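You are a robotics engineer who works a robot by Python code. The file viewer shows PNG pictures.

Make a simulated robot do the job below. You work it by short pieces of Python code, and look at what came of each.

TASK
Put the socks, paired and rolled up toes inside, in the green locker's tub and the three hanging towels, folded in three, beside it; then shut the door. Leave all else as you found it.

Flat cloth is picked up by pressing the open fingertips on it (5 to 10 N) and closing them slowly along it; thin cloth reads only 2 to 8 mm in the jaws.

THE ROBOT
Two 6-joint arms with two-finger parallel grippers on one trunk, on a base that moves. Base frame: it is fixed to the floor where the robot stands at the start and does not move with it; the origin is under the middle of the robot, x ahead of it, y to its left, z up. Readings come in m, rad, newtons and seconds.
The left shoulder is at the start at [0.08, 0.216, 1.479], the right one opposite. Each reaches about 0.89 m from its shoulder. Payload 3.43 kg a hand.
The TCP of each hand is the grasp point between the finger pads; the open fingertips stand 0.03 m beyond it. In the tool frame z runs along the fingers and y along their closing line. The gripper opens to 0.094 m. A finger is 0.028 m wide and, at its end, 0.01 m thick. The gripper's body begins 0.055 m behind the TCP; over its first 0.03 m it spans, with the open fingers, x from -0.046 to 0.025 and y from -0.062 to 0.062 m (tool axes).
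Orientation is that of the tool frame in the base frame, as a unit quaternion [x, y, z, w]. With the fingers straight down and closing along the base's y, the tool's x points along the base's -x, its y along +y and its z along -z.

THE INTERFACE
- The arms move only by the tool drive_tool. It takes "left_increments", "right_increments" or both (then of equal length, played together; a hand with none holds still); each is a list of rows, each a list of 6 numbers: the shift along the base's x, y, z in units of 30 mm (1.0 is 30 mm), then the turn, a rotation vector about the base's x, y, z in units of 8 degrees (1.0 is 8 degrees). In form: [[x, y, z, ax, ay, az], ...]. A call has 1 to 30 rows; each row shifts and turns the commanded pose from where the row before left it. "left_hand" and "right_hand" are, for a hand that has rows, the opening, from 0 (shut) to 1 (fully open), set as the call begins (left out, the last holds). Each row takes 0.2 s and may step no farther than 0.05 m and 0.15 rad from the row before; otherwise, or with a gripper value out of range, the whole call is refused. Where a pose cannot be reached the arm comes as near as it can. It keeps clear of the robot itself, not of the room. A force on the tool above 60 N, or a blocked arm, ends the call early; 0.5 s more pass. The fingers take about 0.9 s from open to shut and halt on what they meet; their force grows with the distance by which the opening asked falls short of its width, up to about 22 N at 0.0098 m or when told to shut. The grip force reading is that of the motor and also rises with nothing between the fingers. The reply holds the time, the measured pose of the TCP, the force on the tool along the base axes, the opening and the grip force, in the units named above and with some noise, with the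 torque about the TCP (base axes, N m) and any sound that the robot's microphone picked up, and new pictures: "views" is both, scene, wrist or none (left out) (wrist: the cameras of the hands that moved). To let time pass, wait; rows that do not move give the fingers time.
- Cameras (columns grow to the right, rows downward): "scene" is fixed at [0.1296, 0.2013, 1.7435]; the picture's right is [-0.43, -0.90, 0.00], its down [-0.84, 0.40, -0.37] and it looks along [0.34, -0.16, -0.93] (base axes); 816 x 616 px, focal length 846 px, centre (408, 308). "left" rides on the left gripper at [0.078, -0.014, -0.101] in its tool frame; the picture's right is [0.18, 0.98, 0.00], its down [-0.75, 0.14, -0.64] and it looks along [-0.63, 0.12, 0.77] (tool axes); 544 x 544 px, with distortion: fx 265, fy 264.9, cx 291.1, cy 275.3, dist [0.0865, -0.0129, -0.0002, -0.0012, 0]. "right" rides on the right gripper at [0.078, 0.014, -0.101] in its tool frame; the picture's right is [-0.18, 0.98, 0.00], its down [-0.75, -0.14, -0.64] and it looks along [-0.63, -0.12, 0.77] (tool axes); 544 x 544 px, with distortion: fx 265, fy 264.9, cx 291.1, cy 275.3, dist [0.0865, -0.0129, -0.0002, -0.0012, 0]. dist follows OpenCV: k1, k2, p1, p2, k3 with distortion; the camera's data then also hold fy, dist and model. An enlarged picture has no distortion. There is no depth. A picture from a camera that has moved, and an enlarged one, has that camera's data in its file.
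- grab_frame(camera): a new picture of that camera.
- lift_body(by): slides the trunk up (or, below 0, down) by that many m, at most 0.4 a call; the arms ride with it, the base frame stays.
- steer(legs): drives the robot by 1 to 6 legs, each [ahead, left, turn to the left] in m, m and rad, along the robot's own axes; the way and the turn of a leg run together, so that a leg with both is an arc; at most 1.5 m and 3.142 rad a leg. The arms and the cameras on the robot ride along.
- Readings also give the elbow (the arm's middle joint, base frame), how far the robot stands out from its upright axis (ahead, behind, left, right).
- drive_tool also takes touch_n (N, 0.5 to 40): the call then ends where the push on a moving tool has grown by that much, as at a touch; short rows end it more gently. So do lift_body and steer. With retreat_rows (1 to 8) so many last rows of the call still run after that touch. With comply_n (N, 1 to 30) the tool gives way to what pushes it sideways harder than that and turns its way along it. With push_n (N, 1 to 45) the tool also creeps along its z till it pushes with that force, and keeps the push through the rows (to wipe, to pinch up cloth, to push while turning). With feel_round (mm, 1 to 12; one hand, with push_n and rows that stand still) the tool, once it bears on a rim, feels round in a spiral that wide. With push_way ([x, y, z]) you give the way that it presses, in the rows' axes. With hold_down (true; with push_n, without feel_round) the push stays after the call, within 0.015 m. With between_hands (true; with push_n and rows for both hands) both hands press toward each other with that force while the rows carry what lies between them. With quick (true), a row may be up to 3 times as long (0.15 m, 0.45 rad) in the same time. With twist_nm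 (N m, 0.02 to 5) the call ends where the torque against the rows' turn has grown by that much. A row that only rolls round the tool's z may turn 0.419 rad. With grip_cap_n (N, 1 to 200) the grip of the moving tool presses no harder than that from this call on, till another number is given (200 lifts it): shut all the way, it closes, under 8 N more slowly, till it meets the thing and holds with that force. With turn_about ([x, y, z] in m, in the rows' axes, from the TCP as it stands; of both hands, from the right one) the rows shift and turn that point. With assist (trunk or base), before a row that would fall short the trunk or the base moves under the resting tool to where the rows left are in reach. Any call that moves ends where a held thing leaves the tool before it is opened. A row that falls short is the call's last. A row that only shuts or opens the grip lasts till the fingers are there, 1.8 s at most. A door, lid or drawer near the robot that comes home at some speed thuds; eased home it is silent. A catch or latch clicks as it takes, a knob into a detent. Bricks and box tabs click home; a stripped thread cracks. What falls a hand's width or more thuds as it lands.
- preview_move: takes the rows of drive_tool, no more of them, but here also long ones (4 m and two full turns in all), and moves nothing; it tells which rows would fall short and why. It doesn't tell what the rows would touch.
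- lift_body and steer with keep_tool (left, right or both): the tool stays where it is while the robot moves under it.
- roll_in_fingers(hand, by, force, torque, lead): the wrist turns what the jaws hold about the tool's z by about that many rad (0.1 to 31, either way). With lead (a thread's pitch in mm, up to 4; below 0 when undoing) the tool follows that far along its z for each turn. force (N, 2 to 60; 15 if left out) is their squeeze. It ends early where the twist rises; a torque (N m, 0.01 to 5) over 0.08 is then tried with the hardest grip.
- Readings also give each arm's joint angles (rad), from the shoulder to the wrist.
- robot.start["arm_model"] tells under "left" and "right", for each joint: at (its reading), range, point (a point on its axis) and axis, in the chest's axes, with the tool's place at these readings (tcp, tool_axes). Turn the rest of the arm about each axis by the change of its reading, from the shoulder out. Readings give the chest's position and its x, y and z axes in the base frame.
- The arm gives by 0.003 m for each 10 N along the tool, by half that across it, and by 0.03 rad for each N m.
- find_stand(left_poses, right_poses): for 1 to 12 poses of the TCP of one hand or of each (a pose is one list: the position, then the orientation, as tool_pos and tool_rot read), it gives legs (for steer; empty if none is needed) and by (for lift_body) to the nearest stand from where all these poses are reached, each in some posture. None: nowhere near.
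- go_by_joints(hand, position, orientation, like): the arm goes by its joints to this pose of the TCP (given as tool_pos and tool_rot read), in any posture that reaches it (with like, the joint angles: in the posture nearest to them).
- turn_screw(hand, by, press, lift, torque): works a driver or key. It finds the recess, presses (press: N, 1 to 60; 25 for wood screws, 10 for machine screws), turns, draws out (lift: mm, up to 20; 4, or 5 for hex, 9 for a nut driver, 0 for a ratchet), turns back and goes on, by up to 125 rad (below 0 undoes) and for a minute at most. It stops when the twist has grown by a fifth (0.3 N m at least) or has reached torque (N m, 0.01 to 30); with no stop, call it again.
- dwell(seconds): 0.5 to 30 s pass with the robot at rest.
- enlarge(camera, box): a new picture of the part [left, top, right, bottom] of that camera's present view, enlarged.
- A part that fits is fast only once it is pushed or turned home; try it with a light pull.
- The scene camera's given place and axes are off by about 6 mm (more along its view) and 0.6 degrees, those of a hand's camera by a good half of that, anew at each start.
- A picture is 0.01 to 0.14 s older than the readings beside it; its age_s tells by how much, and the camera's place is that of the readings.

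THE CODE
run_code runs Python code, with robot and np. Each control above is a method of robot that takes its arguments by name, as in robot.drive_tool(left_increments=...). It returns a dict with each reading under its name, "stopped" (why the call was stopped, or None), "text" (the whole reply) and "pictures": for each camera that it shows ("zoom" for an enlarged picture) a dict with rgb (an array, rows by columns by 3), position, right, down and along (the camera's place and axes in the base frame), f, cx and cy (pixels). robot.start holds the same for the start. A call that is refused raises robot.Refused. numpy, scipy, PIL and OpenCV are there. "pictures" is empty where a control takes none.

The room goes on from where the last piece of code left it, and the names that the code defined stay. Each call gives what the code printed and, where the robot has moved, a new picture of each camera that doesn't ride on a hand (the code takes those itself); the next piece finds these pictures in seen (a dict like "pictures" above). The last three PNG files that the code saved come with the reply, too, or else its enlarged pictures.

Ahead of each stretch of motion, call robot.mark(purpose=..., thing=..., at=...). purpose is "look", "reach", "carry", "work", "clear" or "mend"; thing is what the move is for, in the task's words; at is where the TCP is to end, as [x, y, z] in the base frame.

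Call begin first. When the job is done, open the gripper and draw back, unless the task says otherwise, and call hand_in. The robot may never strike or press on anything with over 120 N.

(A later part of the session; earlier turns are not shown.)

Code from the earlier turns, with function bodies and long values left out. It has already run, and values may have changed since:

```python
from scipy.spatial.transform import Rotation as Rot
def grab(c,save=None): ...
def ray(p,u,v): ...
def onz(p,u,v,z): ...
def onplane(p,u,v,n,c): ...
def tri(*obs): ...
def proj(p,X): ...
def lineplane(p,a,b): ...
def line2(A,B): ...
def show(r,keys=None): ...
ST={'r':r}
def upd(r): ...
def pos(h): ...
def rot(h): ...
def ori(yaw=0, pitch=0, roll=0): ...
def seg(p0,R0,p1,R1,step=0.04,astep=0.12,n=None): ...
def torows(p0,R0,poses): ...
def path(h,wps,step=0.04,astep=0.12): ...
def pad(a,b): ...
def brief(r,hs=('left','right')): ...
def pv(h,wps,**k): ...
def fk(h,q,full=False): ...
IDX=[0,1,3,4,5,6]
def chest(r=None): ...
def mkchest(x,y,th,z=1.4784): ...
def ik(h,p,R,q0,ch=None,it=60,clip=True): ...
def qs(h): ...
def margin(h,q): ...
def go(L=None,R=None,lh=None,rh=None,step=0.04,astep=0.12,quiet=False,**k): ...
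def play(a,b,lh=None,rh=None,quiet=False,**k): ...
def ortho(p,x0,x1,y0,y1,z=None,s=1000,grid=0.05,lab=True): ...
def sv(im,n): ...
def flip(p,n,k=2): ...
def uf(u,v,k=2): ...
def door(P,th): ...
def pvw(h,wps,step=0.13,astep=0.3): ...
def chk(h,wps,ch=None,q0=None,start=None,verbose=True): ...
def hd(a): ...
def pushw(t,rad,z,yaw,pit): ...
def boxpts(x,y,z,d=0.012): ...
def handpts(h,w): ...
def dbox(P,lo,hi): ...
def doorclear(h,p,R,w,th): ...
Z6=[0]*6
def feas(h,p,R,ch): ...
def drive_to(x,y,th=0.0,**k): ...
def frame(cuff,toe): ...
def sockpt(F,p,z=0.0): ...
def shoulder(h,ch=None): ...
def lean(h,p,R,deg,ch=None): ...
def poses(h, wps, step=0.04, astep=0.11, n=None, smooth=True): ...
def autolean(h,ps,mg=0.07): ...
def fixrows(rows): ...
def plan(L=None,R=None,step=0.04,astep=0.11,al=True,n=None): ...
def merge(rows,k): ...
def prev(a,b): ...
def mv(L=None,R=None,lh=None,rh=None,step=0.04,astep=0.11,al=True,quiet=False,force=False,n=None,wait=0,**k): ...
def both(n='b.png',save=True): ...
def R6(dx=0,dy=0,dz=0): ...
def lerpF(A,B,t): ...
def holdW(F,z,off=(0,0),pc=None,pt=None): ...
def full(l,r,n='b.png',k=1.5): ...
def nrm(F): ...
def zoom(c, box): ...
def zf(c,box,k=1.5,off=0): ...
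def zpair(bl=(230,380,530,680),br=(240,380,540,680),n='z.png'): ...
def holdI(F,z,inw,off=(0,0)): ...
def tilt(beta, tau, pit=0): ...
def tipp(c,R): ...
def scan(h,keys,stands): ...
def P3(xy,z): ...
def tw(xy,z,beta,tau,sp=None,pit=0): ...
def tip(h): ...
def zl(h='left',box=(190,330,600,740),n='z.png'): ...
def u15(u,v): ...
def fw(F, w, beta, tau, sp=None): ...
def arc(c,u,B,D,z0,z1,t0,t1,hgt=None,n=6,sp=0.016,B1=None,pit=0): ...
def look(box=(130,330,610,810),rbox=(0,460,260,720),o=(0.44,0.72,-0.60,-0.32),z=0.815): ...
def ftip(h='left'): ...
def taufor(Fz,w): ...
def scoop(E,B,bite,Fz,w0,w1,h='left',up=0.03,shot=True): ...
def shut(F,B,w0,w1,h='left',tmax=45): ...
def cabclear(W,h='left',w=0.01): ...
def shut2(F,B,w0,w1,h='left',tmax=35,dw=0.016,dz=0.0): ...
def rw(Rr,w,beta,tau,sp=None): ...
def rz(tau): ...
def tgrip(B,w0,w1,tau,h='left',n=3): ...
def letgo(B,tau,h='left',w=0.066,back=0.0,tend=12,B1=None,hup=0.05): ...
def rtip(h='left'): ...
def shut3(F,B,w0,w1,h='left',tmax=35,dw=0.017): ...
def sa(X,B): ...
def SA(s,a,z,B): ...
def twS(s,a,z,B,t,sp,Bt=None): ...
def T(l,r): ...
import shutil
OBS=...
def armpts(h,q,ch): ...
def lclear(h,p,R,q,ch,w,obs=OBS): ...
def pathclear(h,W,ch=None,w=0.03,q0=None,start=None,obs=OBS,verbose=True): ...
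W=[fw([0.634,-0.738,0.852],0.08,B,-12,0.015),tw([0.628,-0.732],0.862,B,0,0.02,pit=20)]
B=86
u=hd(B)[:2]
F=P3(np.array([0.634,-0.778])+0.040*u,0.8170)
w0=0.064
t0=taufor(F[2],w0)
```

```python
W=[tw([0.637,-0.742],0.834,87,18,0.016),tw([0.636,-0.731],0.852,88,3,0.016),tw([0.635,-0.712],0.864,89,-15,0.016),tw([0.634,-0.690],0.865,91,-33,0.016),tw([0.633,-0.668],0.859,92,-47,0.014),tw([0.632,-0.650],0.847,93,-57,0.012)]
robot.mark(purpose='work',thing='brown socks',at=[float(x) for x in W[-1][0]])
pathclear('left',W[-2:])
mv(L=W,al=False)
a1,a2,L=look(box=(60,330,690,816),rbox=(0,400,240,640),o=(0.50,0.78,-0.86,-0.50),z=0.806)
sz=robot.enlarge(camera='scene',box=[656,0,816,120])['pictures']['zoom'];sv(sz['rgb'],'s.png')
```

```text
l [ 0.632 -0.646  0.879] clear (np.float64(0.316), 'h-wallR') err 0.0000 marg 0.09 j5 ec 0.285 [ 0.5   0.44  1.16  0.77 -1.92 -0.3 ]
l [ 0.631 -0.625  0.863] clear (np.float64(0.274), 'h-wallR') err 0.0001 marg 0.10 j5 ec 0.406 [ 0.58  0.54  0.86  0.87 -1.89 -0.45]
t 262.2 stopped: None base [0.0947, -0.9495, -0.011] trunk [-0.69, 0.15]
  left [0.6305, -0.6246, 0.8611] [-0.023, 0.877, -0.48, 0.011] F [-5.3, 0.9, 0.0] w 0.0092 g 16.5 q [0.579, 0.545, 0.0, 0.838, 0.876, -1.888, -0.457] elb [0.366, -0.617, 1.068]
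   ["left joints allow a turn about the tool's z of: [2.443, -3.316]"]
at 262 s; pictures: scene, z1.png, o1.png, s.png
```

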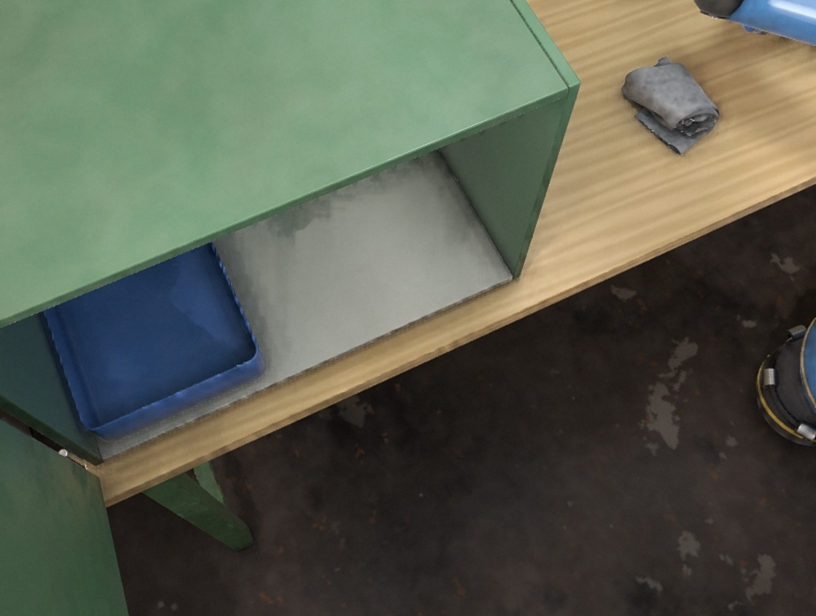

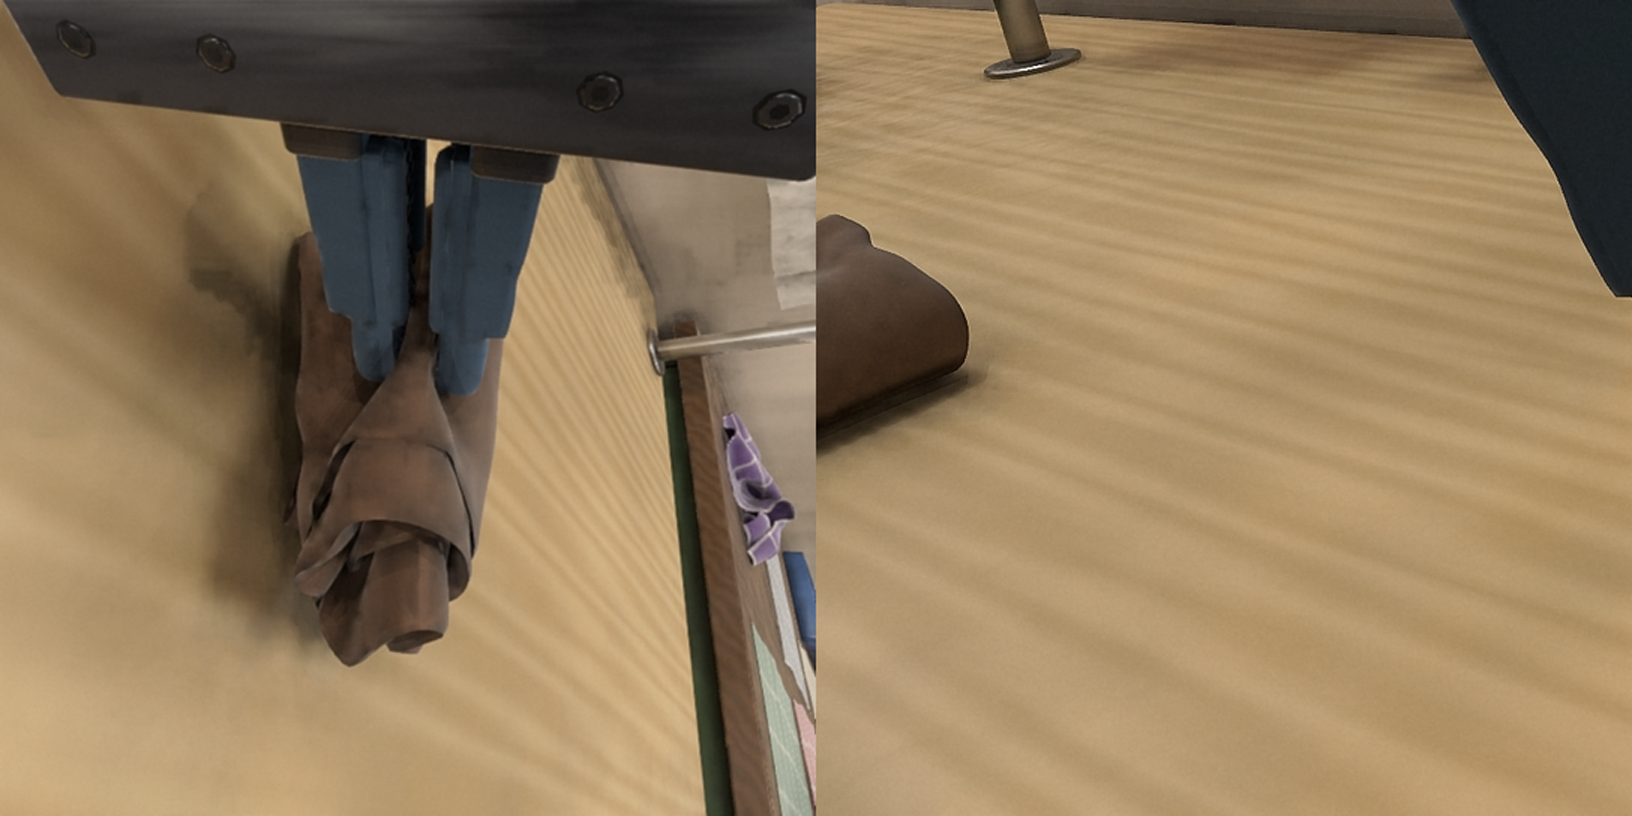

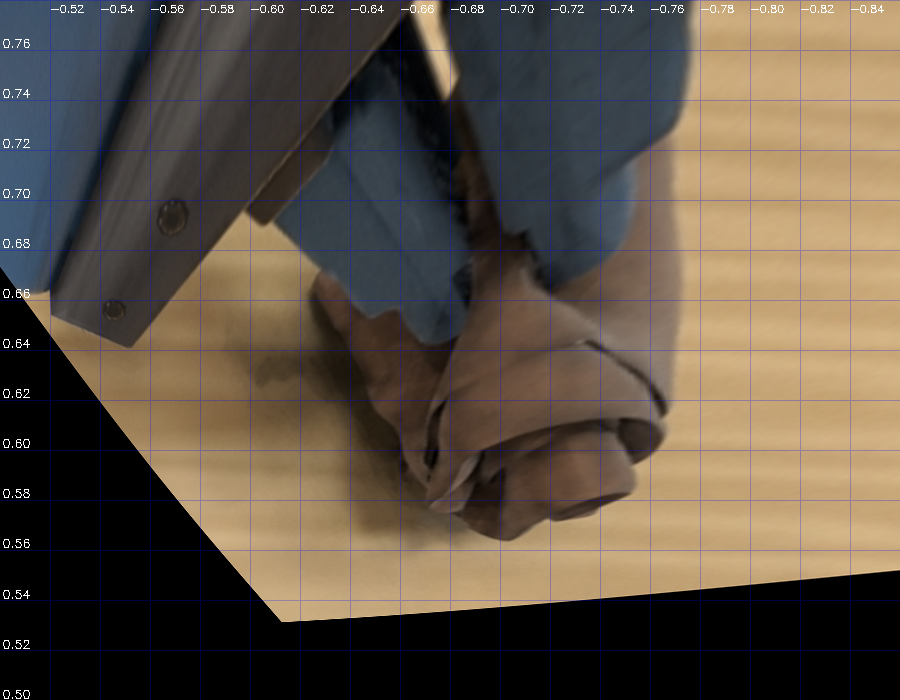

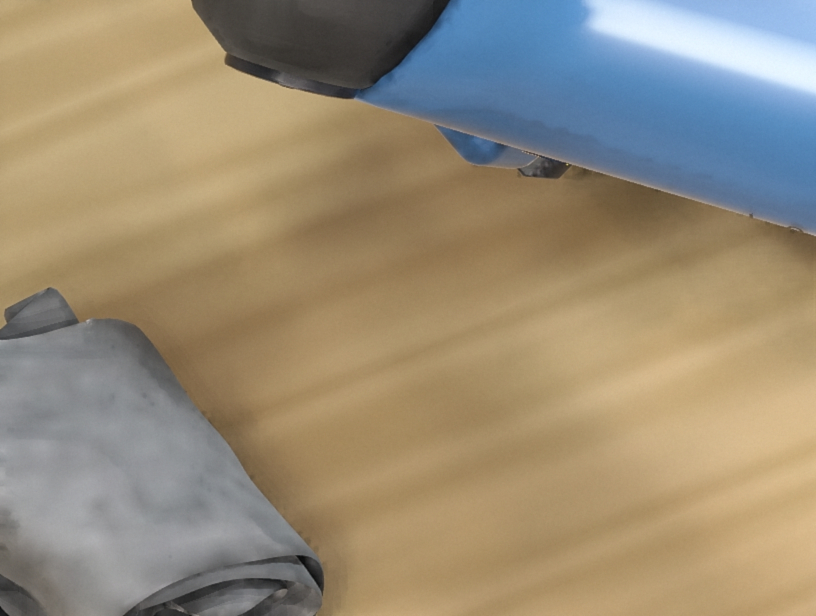

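```python
W=[tw([0.632,-0.633],0.843,94,-59,0.01),tw([0.631,-0.618],0.834,95,-58,0.01),tw([0.631,-0.610],0.827,95,-55,0.008)]
pathclear('left',W)
mv(L=W,al=False)
B=95;u=hd(B)[:2]
a1,a2,L=look(box=(60,330,690,816),rbox=(0,400,240,640),o=None)
shutil.copy('z1.png','z0.png')
Ff=ftip('left')
mv(L=[fw(Ff,0.072,B,-50)],lh=0.072/0.094,al=False,n=2)
a1,a2,L=look(box=(60,330,690,816),rbox=(0,400,240,640),o=(0.50,0.78,-0.86,-0.50),z=0.808)
print(ftip('left'),rtip('left'))
```

```text
l [ 0.63  -0.607  0.858] clear (np.float64(0.252), 'h-wallR') err 0.0000 marg 0.14 j5 ec 0.443 [ 0.62  0.6   0.72  0.88 -1.87 -0.52]
l [ 0.629 -0.593  0.85 ] clear (np.float64(0.239), 'h-wallR') err 0.0000 marg 0.17 j5 ec 0.454 [ 0.64  0.63  0.64  0.85 -1.84 -0.56]
l [ 0.629 -0.586  0.844] clear (np.float64(0.237), 'h-wallR') err 0.0000 marg 0.19 j5 ec 0.454 [ 0.64  0.63  0.65  0.81 -1.82 -0.56]
t 263.9 stopped: None base [0.0947, -0.9496, -0.011] trunk [-0.69, 0.15]
  left [0.6285, -0.5849, 0.8438] [-0.036, 0.885, -0.463, 0.021] F [-3.4, 1.4, 0.3] w 0.0092 g 17.3 q [0.642, 0.632, 0.0, 0.648, 0.808, -1.819, -0.572] elb [0.378, -0.591, 1.088]
   ["left joints allow a turn about the tool's z of: [2.443, -3.491]"]
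t 265.3 stopped: None base [0.0946, -0.9496, -0.011] trunk [-0.69, 0.15]
  left [0.6302, -0.6078, 0.8704] [-0.039, 0.907, -0.42, 0.019] F [-4.5, -0.2, -1.5] w 0.0715 g 0.1 q [0.586, 0.494, 0.0, 1.023, 0.792, -1.901, -0.374] elb [0.352, -0.624, 1.057]
   ["left joints allow a turn about the tool's z of: [2.618, -3.316]"]
[ 0.6303 -0.6076  0.8237] [ 0.6342 -0.6536  0.8783]
at 265 s; pictures: scene, z0.png, z1.png, o1.png
```

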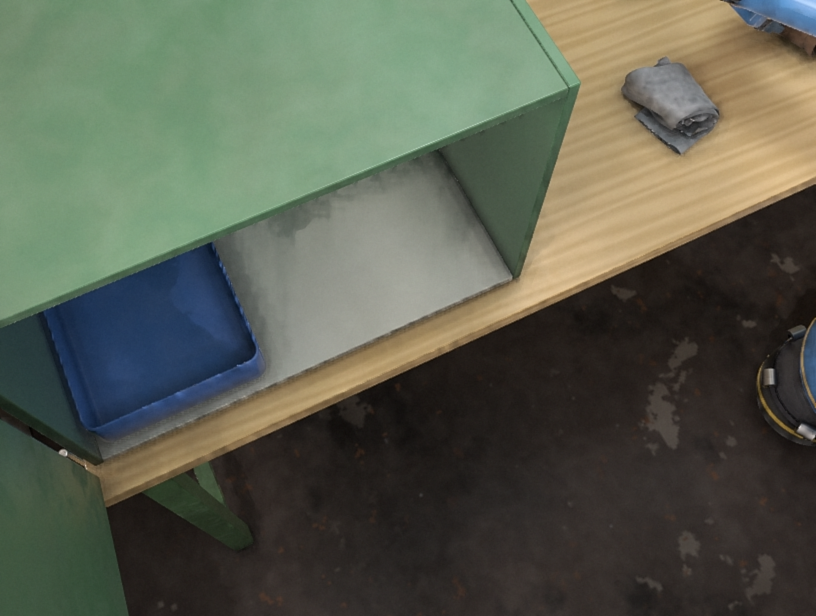

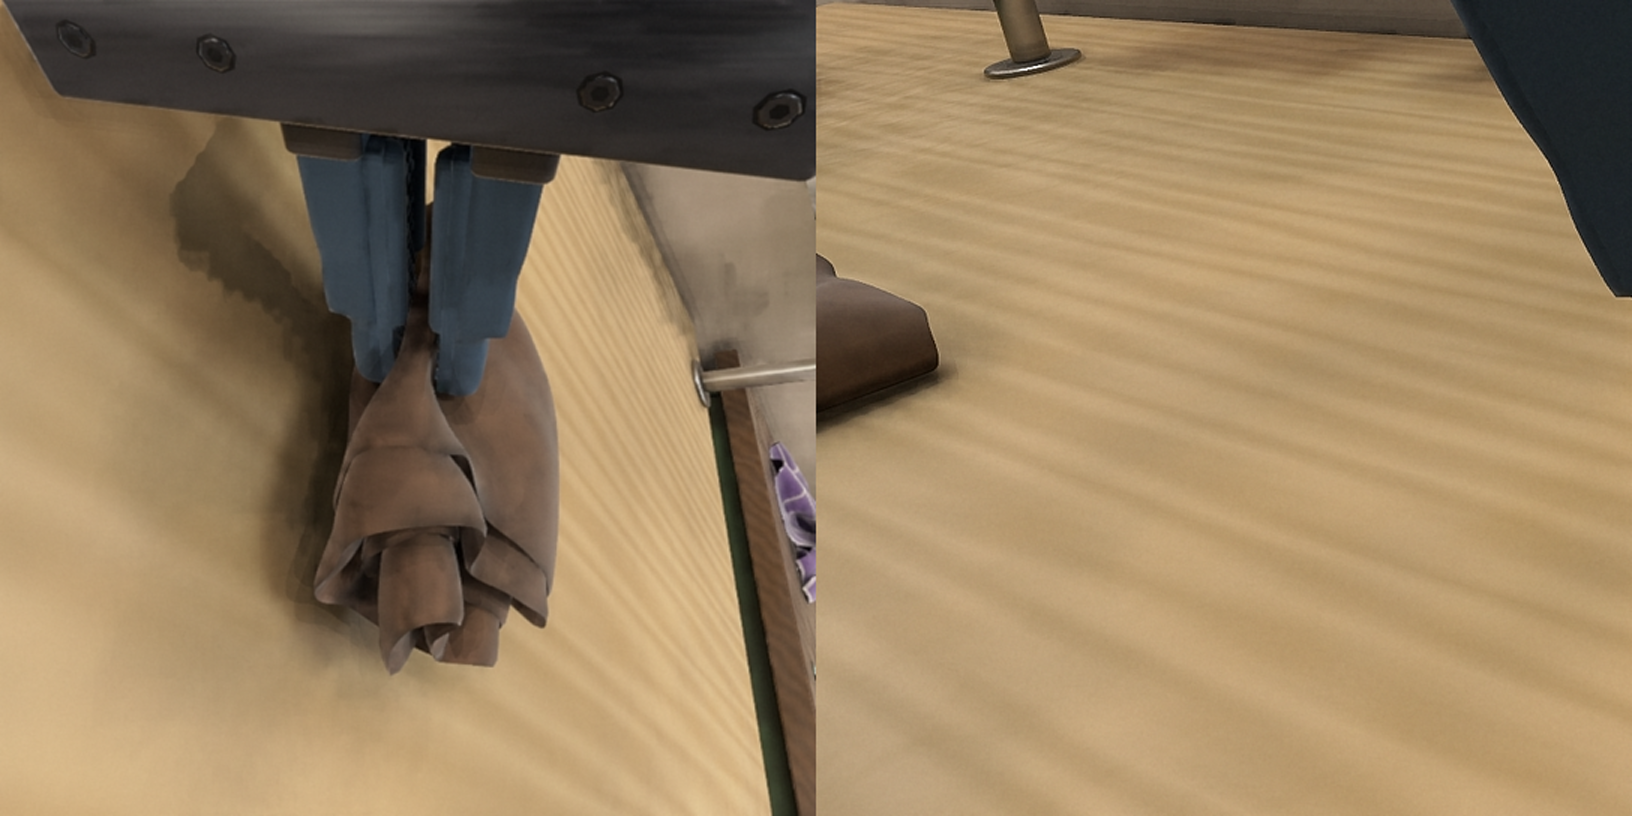

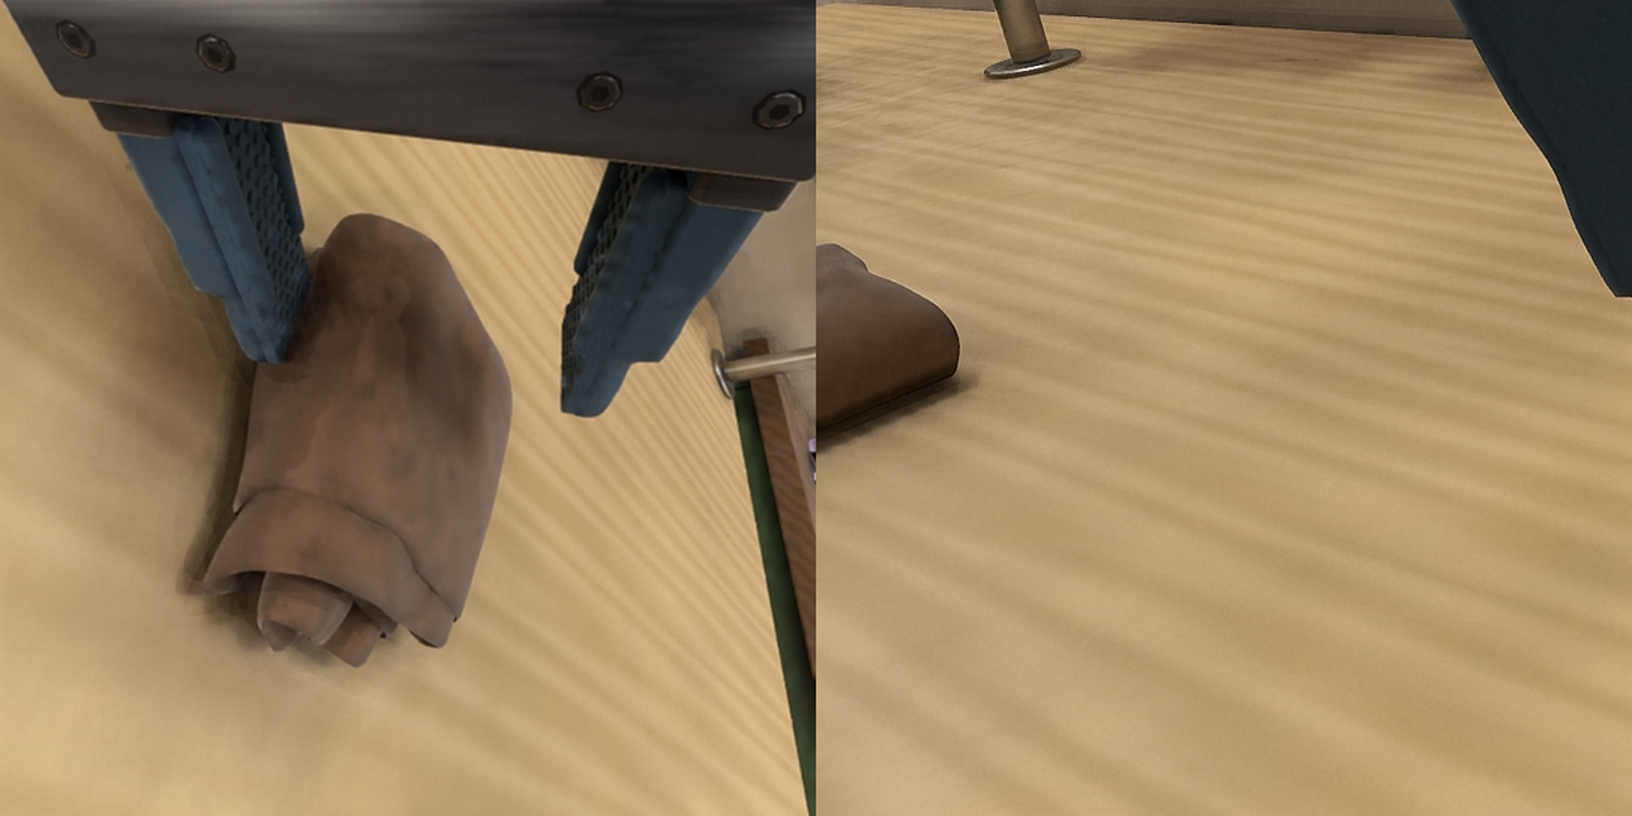

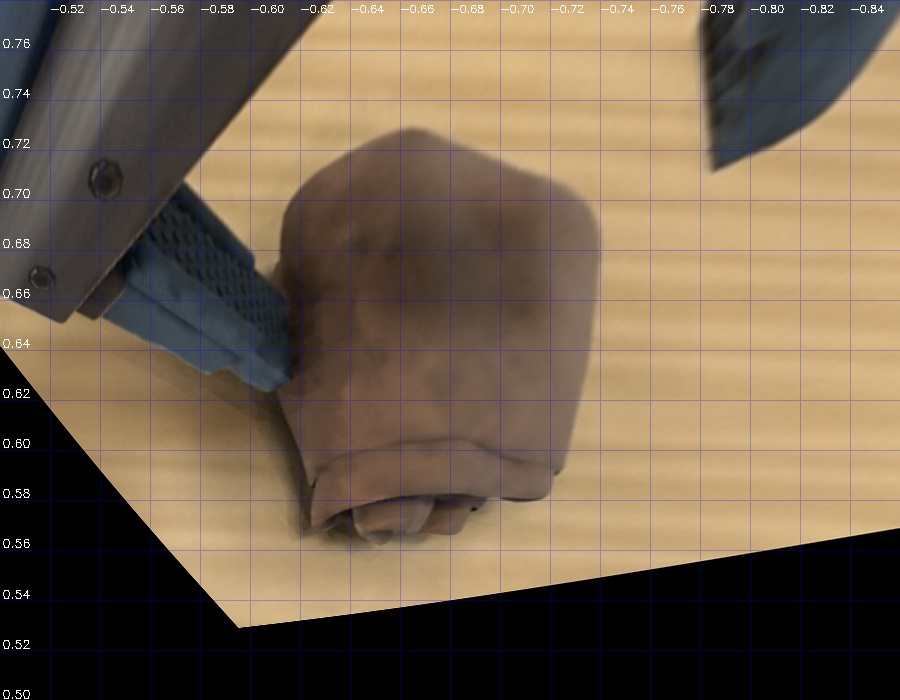

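```python
Ff=ftip('left');B=90
W=[fw(Ff+[0,0.008,0.016],0.08,94,-38,0.014),fw(Ff+[0,0.002,0.036],0.09,92,-18,0.02),tw([0.624,-0.664],0.864,B,0,0.02,pit=20)]
robot.mark(purpose='reach',thing='brown socks',at=[float(x) for x in tw([0.625,-0.664],0.807,B,0,pit=20)[0]])
mv(L=W,lh=1.0,al=False)
a1,a2,L=look(box=(60,300,760,816),rbox=(0,400,240,640),o=(0.50,0.78,-0.86,-0.50),z=0.812)
sz=robot.enlarge(camera='scene',box=[656,0,816,120])['pictures']['zoom'];sv(sz['rgb'],'s.png')
```

```text
t 267.8 stopped: None base [0.0946, -0.9496, -0.011] trunk [-0.69, 0.15]
  left [0.6141, -0.6637, 0.8923] [-0.002, 0.985, 0.0, 0.175] F [-1.3, -2.3, -2.6] w 0.0935 g 0.1 q [0.204, 0.068, 0.0, 1.888, 0.066, -1.613, -0.178] elb [0.242, -0.724, 1.0]
   ["left joints allow a turn about the tool's z of: [2.793, -3.142]"]
at 268 s; pictures: scene, z1.png, o1.png, s.png
```

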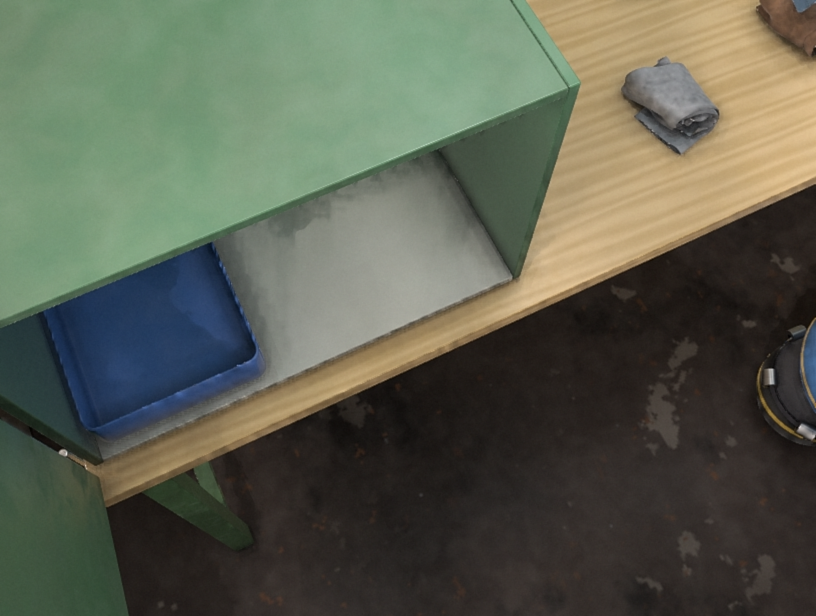

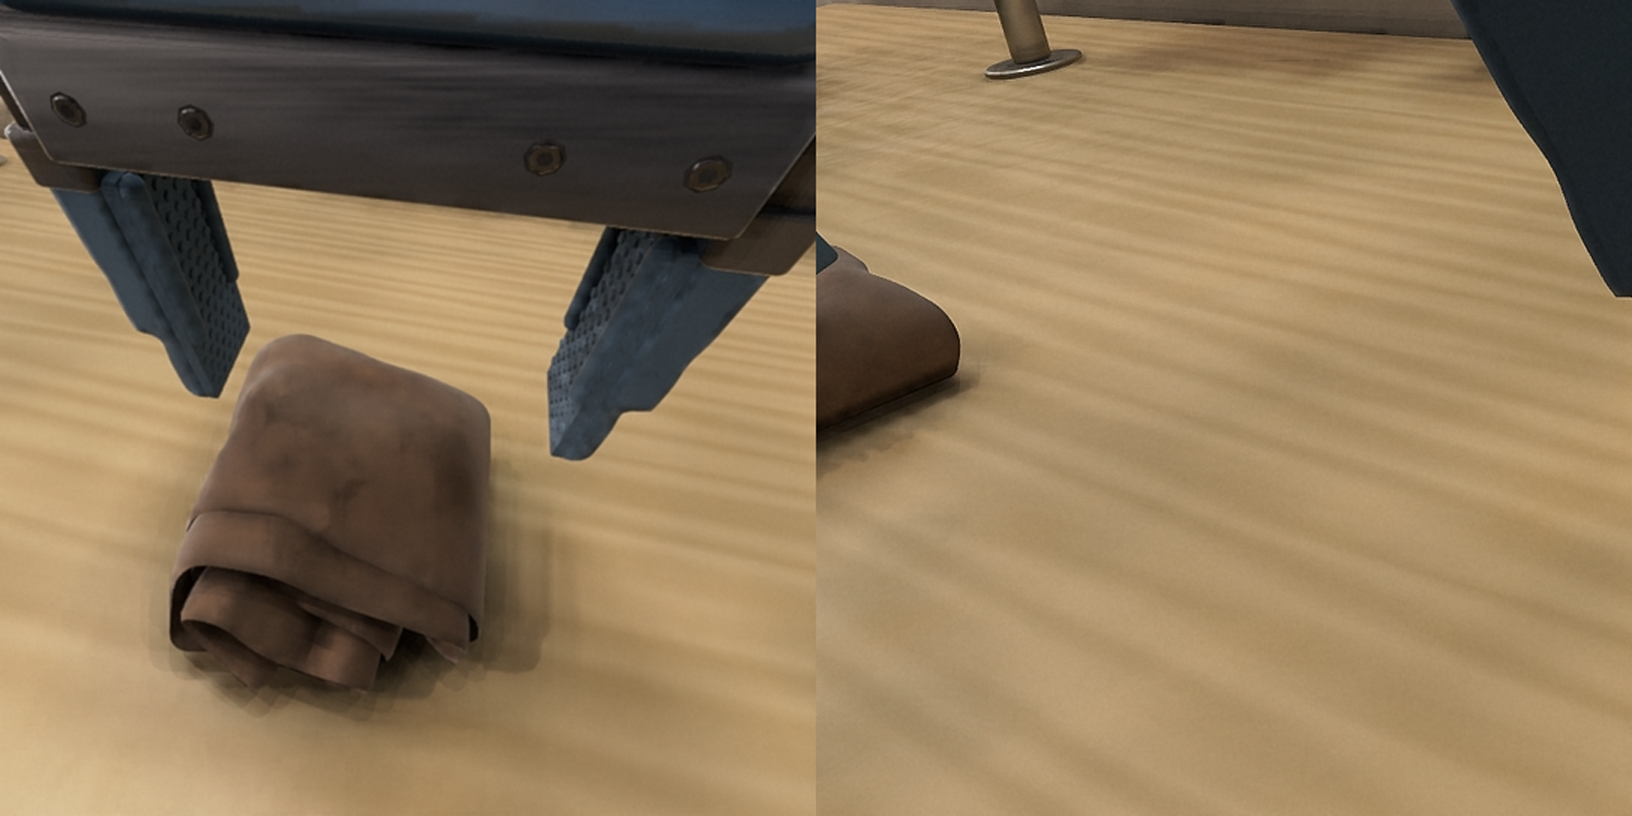

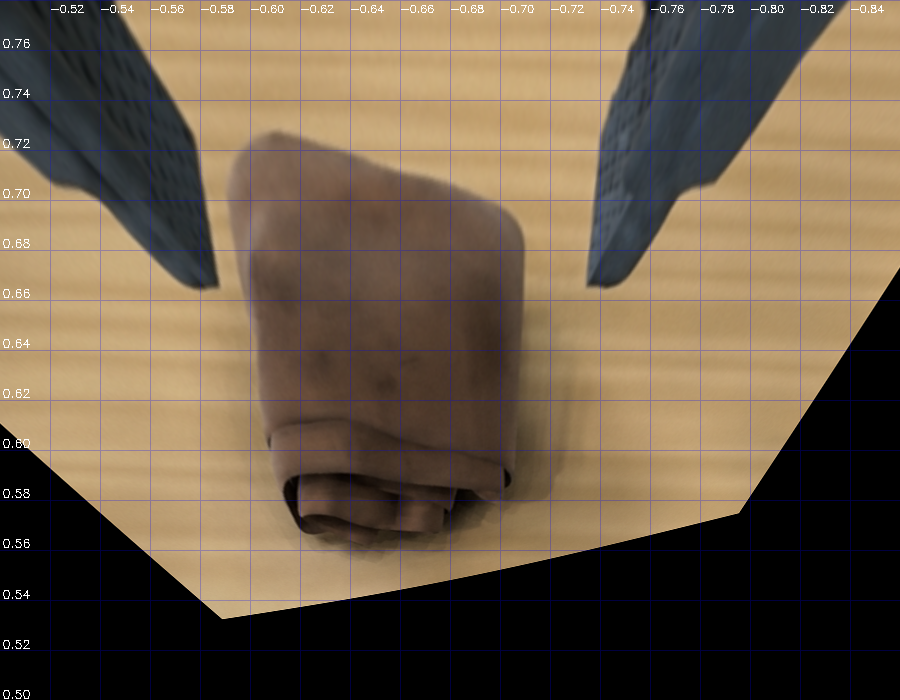

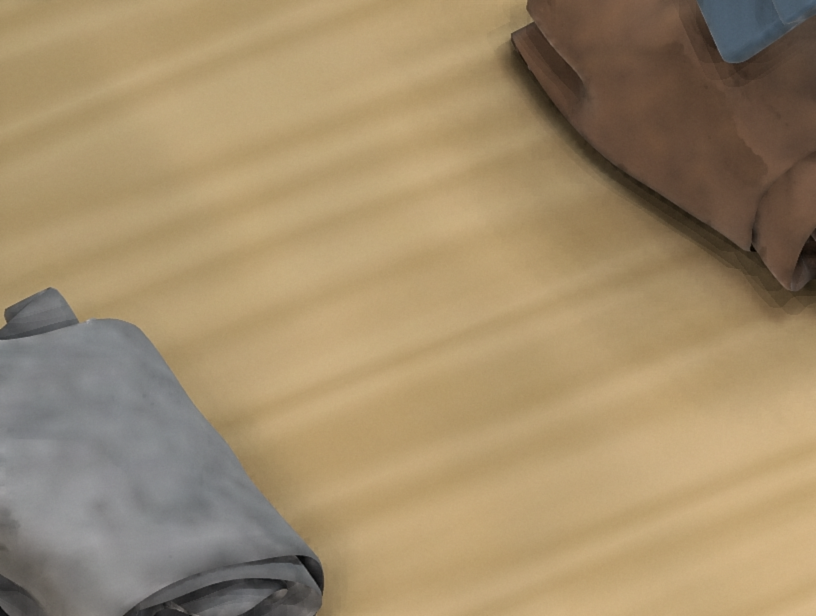

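```python
c=[0.626,-0.664]
mv(L=[tw(c,0.822,B,3,0.015,pit=20),tw(c,0.8095,B,3,0.006,pit=20)],al=False)
r=play([[0,0,-0.0015/0.03,0,0,0],Z6],None,lh=0.0,grip_cap_n=15)
a1,a2,L=look(box=(60,300,760,816),rbox=(0,400,240,640),o=None)
```

```text
t 269.2 stopped: None base [0.0946, -0.9495, -0.011] trunk [-0.69, 0.15]
  left [0.6162, -0.6652, 0.8393] [0.006, 0.985, 0.029, 0.172] F [-0.9, -0.3, 2.8] w 0.0937 g 0.1 q [0.169, 0.042, 0.0, 1.749, 0.002, -1.44, -0.173] elb [0.233, -0.727, 0.998]
   ["left joints allow a turn about the tool's z of: [2.793, -3.142]"]
t 271.5 stopped: None base [0.0946, -0.9495, -0.011] trunk [-0.69, 0.15]
  left [0.6164, -0.6647, 0.8398] [0.005, 0.984, 0.03, 0.174] F [-1.5, 2.7, 7.2] w 0.033 g 3.6 q [0.169, 0.042, 0.0, 1.749, -0.002, -1.438, -0.171] elb [0.233, -0.727, 0.998]
   ["left joints allow a turn about the tool's z of: [2.793, -3.142]"]
at 271 s; pictures: scene, z1.png
```

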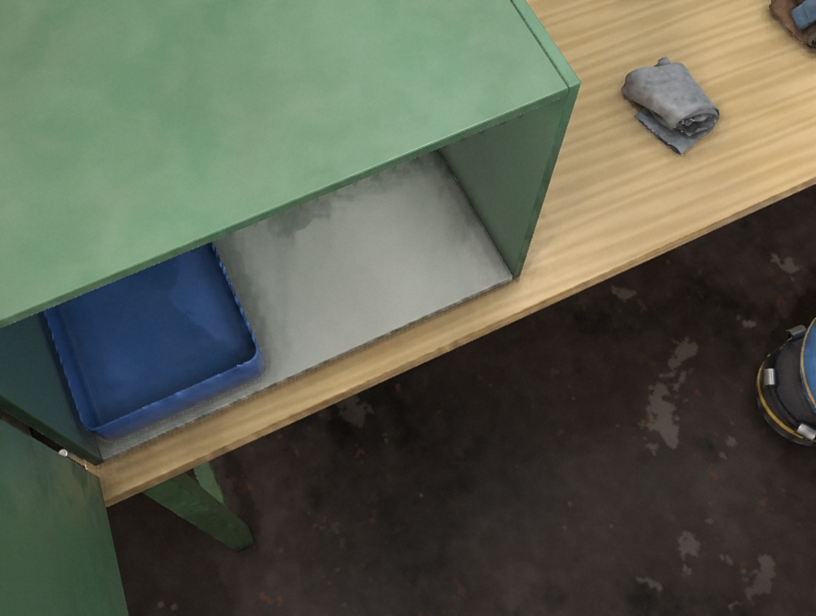

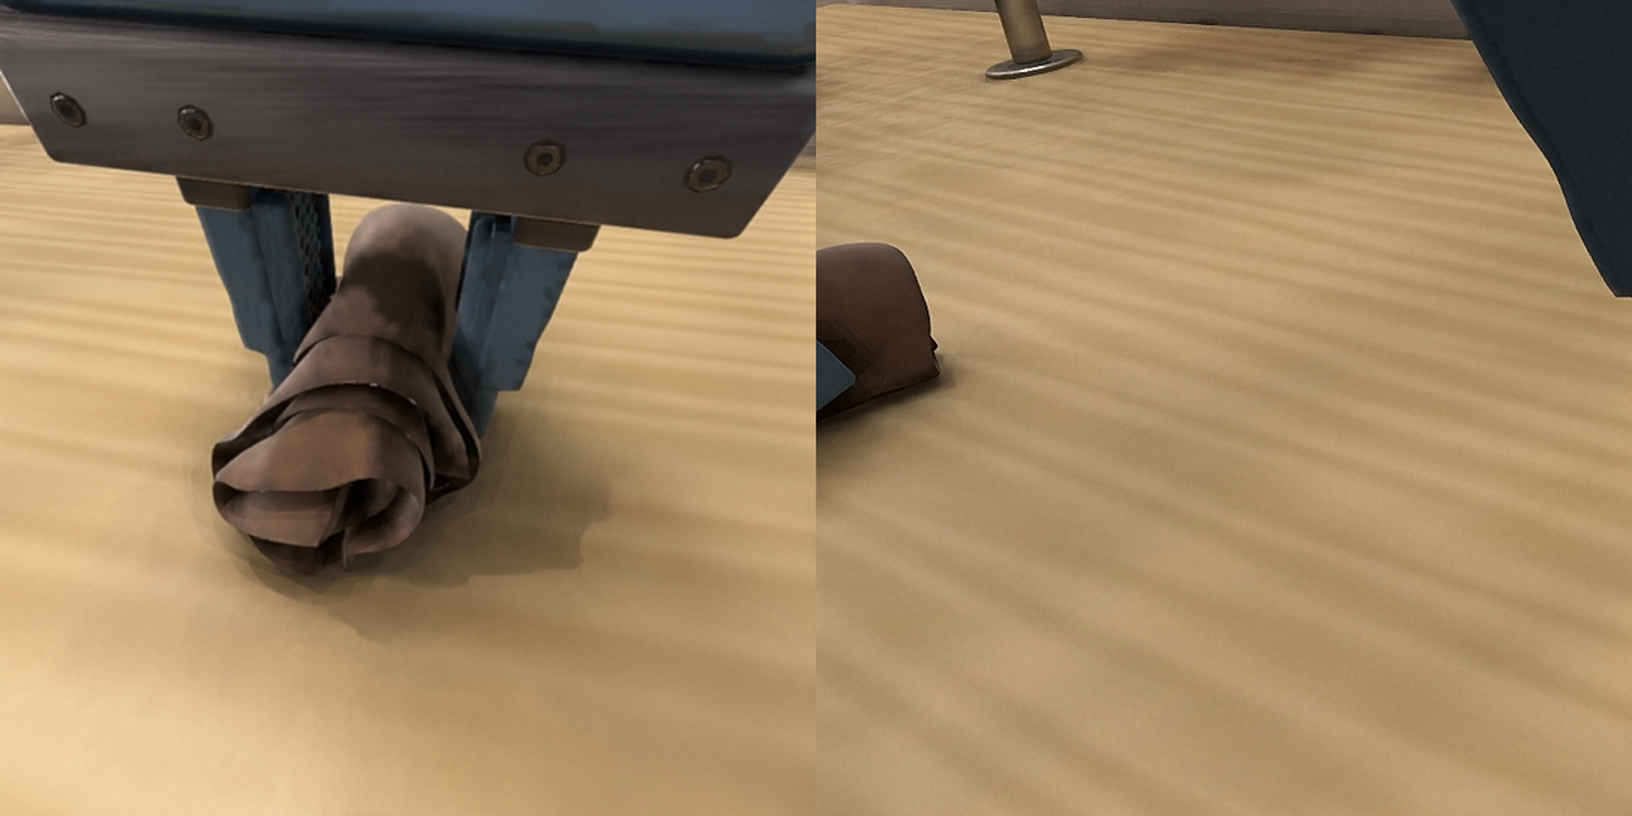

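```python
bx,by,_=ST['r']['robot x, y, heading']
CAR=tw([bx+0.42,by+0.27],0.915,90,0,pit=26)
W=[tw([0.626,-0.664],0.83,90,2,0.012,pit=20),tw([0.60,-0.668],0.885,90,0,0.03,pit=23),CAR]
wq,qc=pathclear('left',W)
def waycheck(stands,hs,w=0.03,n=12,obs=OBS,zc=None):
    # hs: {hand:(p,R,q)} as they stand at the present base
    cp,cR=chest();b0=np.array(ST['r']['robot x, y, heading']);prev_=b0
    for s in stands:
        s=np.array(s,float);m={h:(9,'') for h in hs}
        for f in np.linspace(0,1,n):
            b=prev_+(s-prev_)*f;Rz=Rot.from_euler('z',b[2]-b0[2]);mvp=lambda X:Rz.apply(X-[b0[0],b0[1],0])+[b[0],b[1],0]
            ch=(mvp(cp),Rz.as_matrix()@cR)
            for h,(p,R,q) in hs.items(): m[h]=min(m[h],lclear(h,mvp(p),Rz*R,q,ch,w,obs))
        print(s,m,{h:np.round(mvp(v[0]),3) for h,v in hs.items()});prev_=s
waycheck([(-0.10,-0.45,0),(0.03,0.02,0)],{'left':(CAR[0],CAR[1],qc),'right':(pos('right'),rot('right'),qs('right'))})
ch=mkchest(0.03,0.02,0,1.3586)
for xy in [(0.60,0.315),(0.755,0.315)]:
    p,R=tw(xy,0.822,90,0,pit=20);e,m,ec,q=feas('left',p,R,ch);print(xy,e,m,ec,lclear('left',p,R,q,ch,0.09),np.round(q[IDX],2))
robot.mark(purpose='carry',thing='brown socks',at=[0.745,0.315,0.85])
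mv(L=W,al=False,wait=2)
a1,a2,L=look(box=(60,300,760,816),rbox=(0,400,240,640),o=None)
```

```text
l [ 0.616 -0.665  0.858] clear (np.float64(0.493), 'h-wallR') err 0.0000 marg 0.51 j5 ec 0.262 [ 0.18  0.05  1.8   0.03 -1.5  -0.18]
l [ 0.588 -0.668  0.913] clear (np.float64(0.493), 'h-wallR') err 0.0000 marg 0.38 j5 ec 0.249 [ 0.21 -0.01  2.03  0.08 -1.63 -0.18]
l [ 0.501 -0.68   0.942] clear (np.float64(0.498), 'h-wallR') err 0.0000 marg 0.22 j3 ec 0.204 [ 0.25 -0.25  2.35  0.1  -1.65 -0.21]
[-0.1  -0.45  0.  ] {'left': (np.float64(0.125), 'h-wallR'), 'right': (np.float64(0.618), 'h-wallR')} {'left': array([ 0.304, -0.176,  0.942]), 'right': array([ 0.346, -0.768,  0.999])}
[0.03 0.02 0.  ] {'left': (np.float64(0.049), 'f-tubF'), 'right': (np.float64(0.132), 'h-wallR')} {'left': array([0.434, 0.294, 0.942]), 'right': array([ 0.476, -0.298,  0.999])}
(0.6, 0.315) 5.2351376805795524e-05 (np.float64(0.5549442744104072), 5) 0.294128681596976 (np.float64(0.026), 'f-tubR') [ 0.19  0.18  1.62  0.07 -1.45 -0.19]
(0.755, 0.315) 5.301822395553941e-05 (np.float64(0.7983309878285032), 3) 0.4170768458768839 (np.float64(0.02), 'fa-top') [ 0.14  0.68  0.83  0.05 -1.16 -0.15]
t 273.8 stopped: None base [0.0947, -0.9496, -0.011] trunk [-0.69, 0.15]
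  left [0.5012, -0.6804, 0.9376] [0.001, 0.974, -0.006, 0.225] F [-1.3, -0.6, -2.4] w 0.0234 g 13.3 q [0.253, -0.264, 0.0, 2.346, 0.117, -1.642, -0.211] elb [0.124, -0.75, 0.999]
   ["left joints allow a turn about the tool's z of: [2.793, -3.142]"]
at 274 s; pictures: scene, z1.png
```

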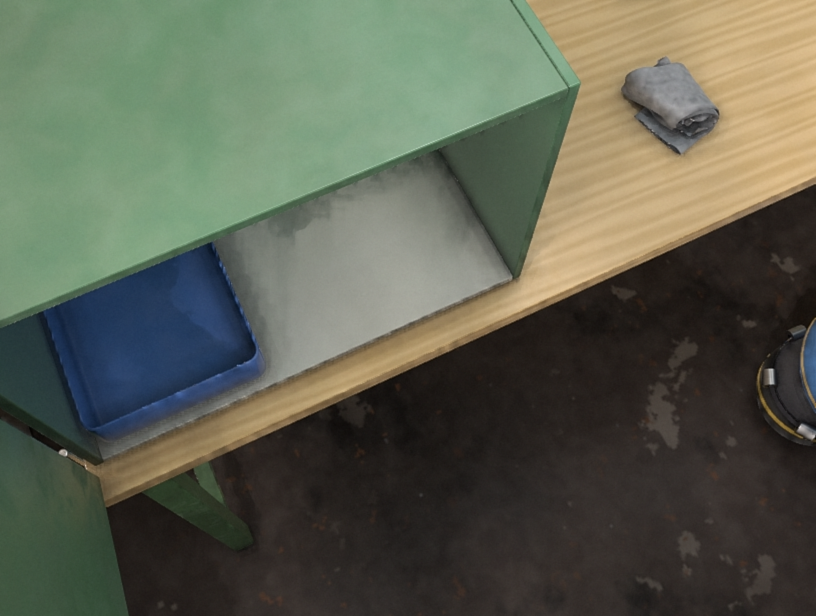

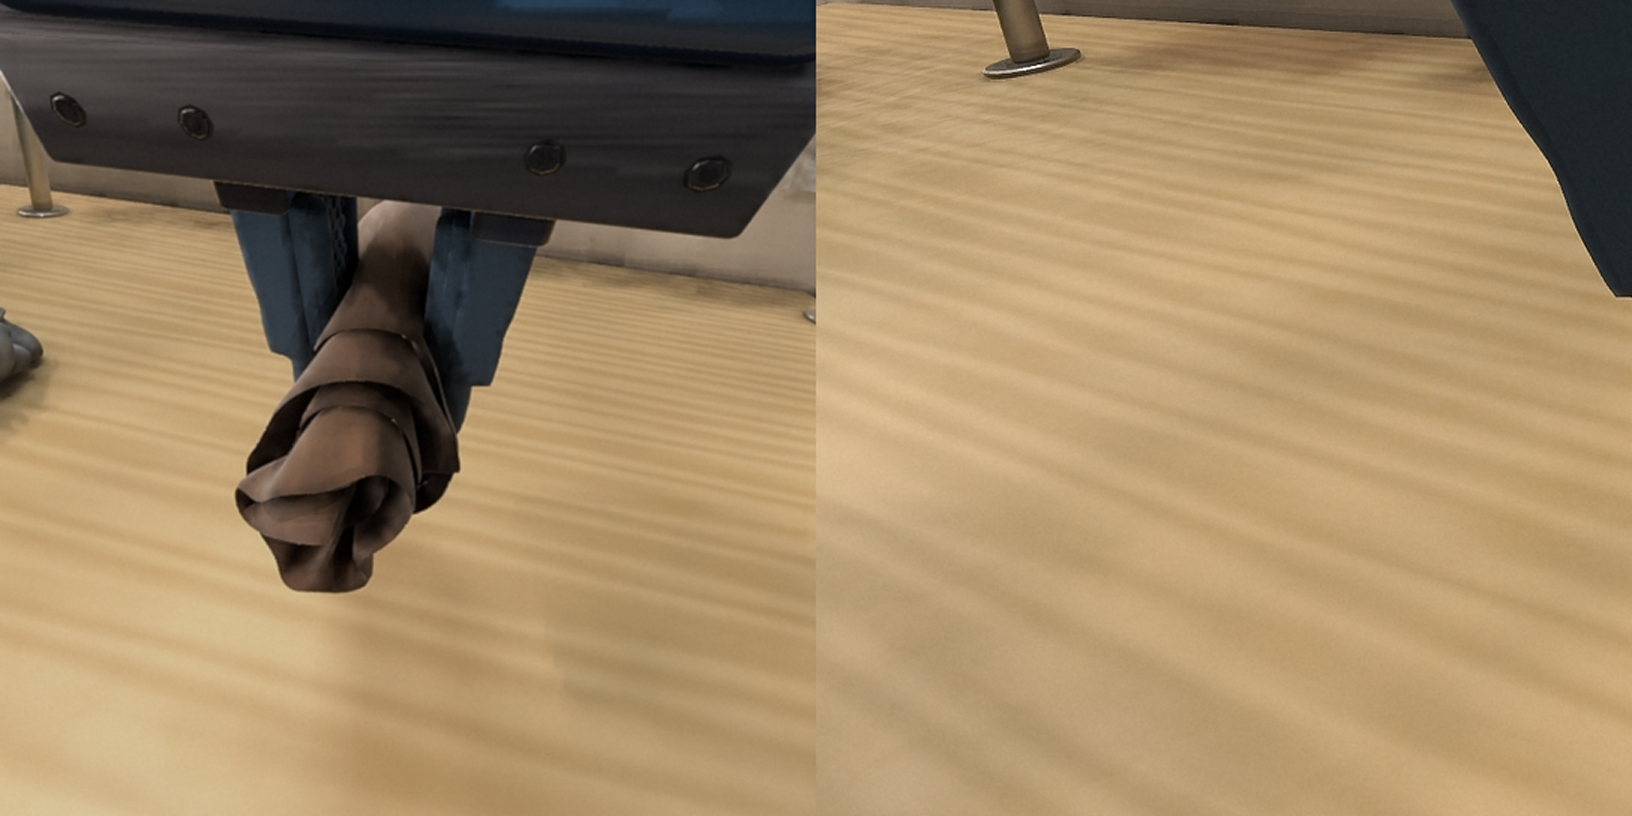

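```python
def drive(pts,**k):
    x,y,th=ST['r']['robot x, y, heading'];th+=0.005;legs=[]
    for p in pts:
        t1=p[2] if len(p)>2 else th
        d=Rot.from_euler('z',-(th+t1)/2).apply([p[0]-x,p[1]-y,0]);legs.append([float(d[0]),float(d[1]),float(t1-th)]);x,y,th=p[0],p[1],t1
    r=upd(robot.steer(legs=legs,**k));brief(r);return r
waycheck([(-0.10,-0.45,0),(0.07,0.02,0)],{h:(pos(h),rot(h),qs(h)) for h in('left','right')},n=25)
r=drive([(-0.10,-0.45),(0.07,0.02)])
l,rr=both(save=False);full(l,rr)
```

```text
[-0.1  -0.45  0.  ] {'left': (np.float64(0.125), 'h-wallR'), 'right': (np.float64(0.617), 'h-wallR')} {'left': array([ 0.304, -0.176,  0.938]), 'right': array([ 0.347, -0.767,  0.998])}
[0.07 0.02 0.  ] {'left': (np.float64(0.025), 'fa-top'), 'right': (np.float64(0.131), 'h-wallR')} {'left': array([0.474, 0.294, 0.938]), 'right': array([ 0.517, -0.297,  0.998])}
t 280.6 stopped: None base [0.0804, 0.0062, -0.035] trunk [-0.69, 0.15]
  left [0.4862, 0.2677, 0.9369] [0.011, 0.974, -0.009, 0.225] F [-1.0, -0.8, -2.1] w 0.0234 g 13.1 q [0.255, -0.264, 0.0, 2.344, 0.119, -1.641, -0.211] elb [0.108, 0.205, 0.999]
  right [0.5106, -0.3246, 0.9988] [-0.274, 0.912, 0.084, 0.294] F [-1.7, -2.1, 0.7] w 0.0513 g 0.0 q [0.574, 0.01, 0.0, 2.232, 0.607, -1.908, -0.883] elb [0.186, -0.236, 0.997]
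at 281 s; pictures: scene, b.png
```

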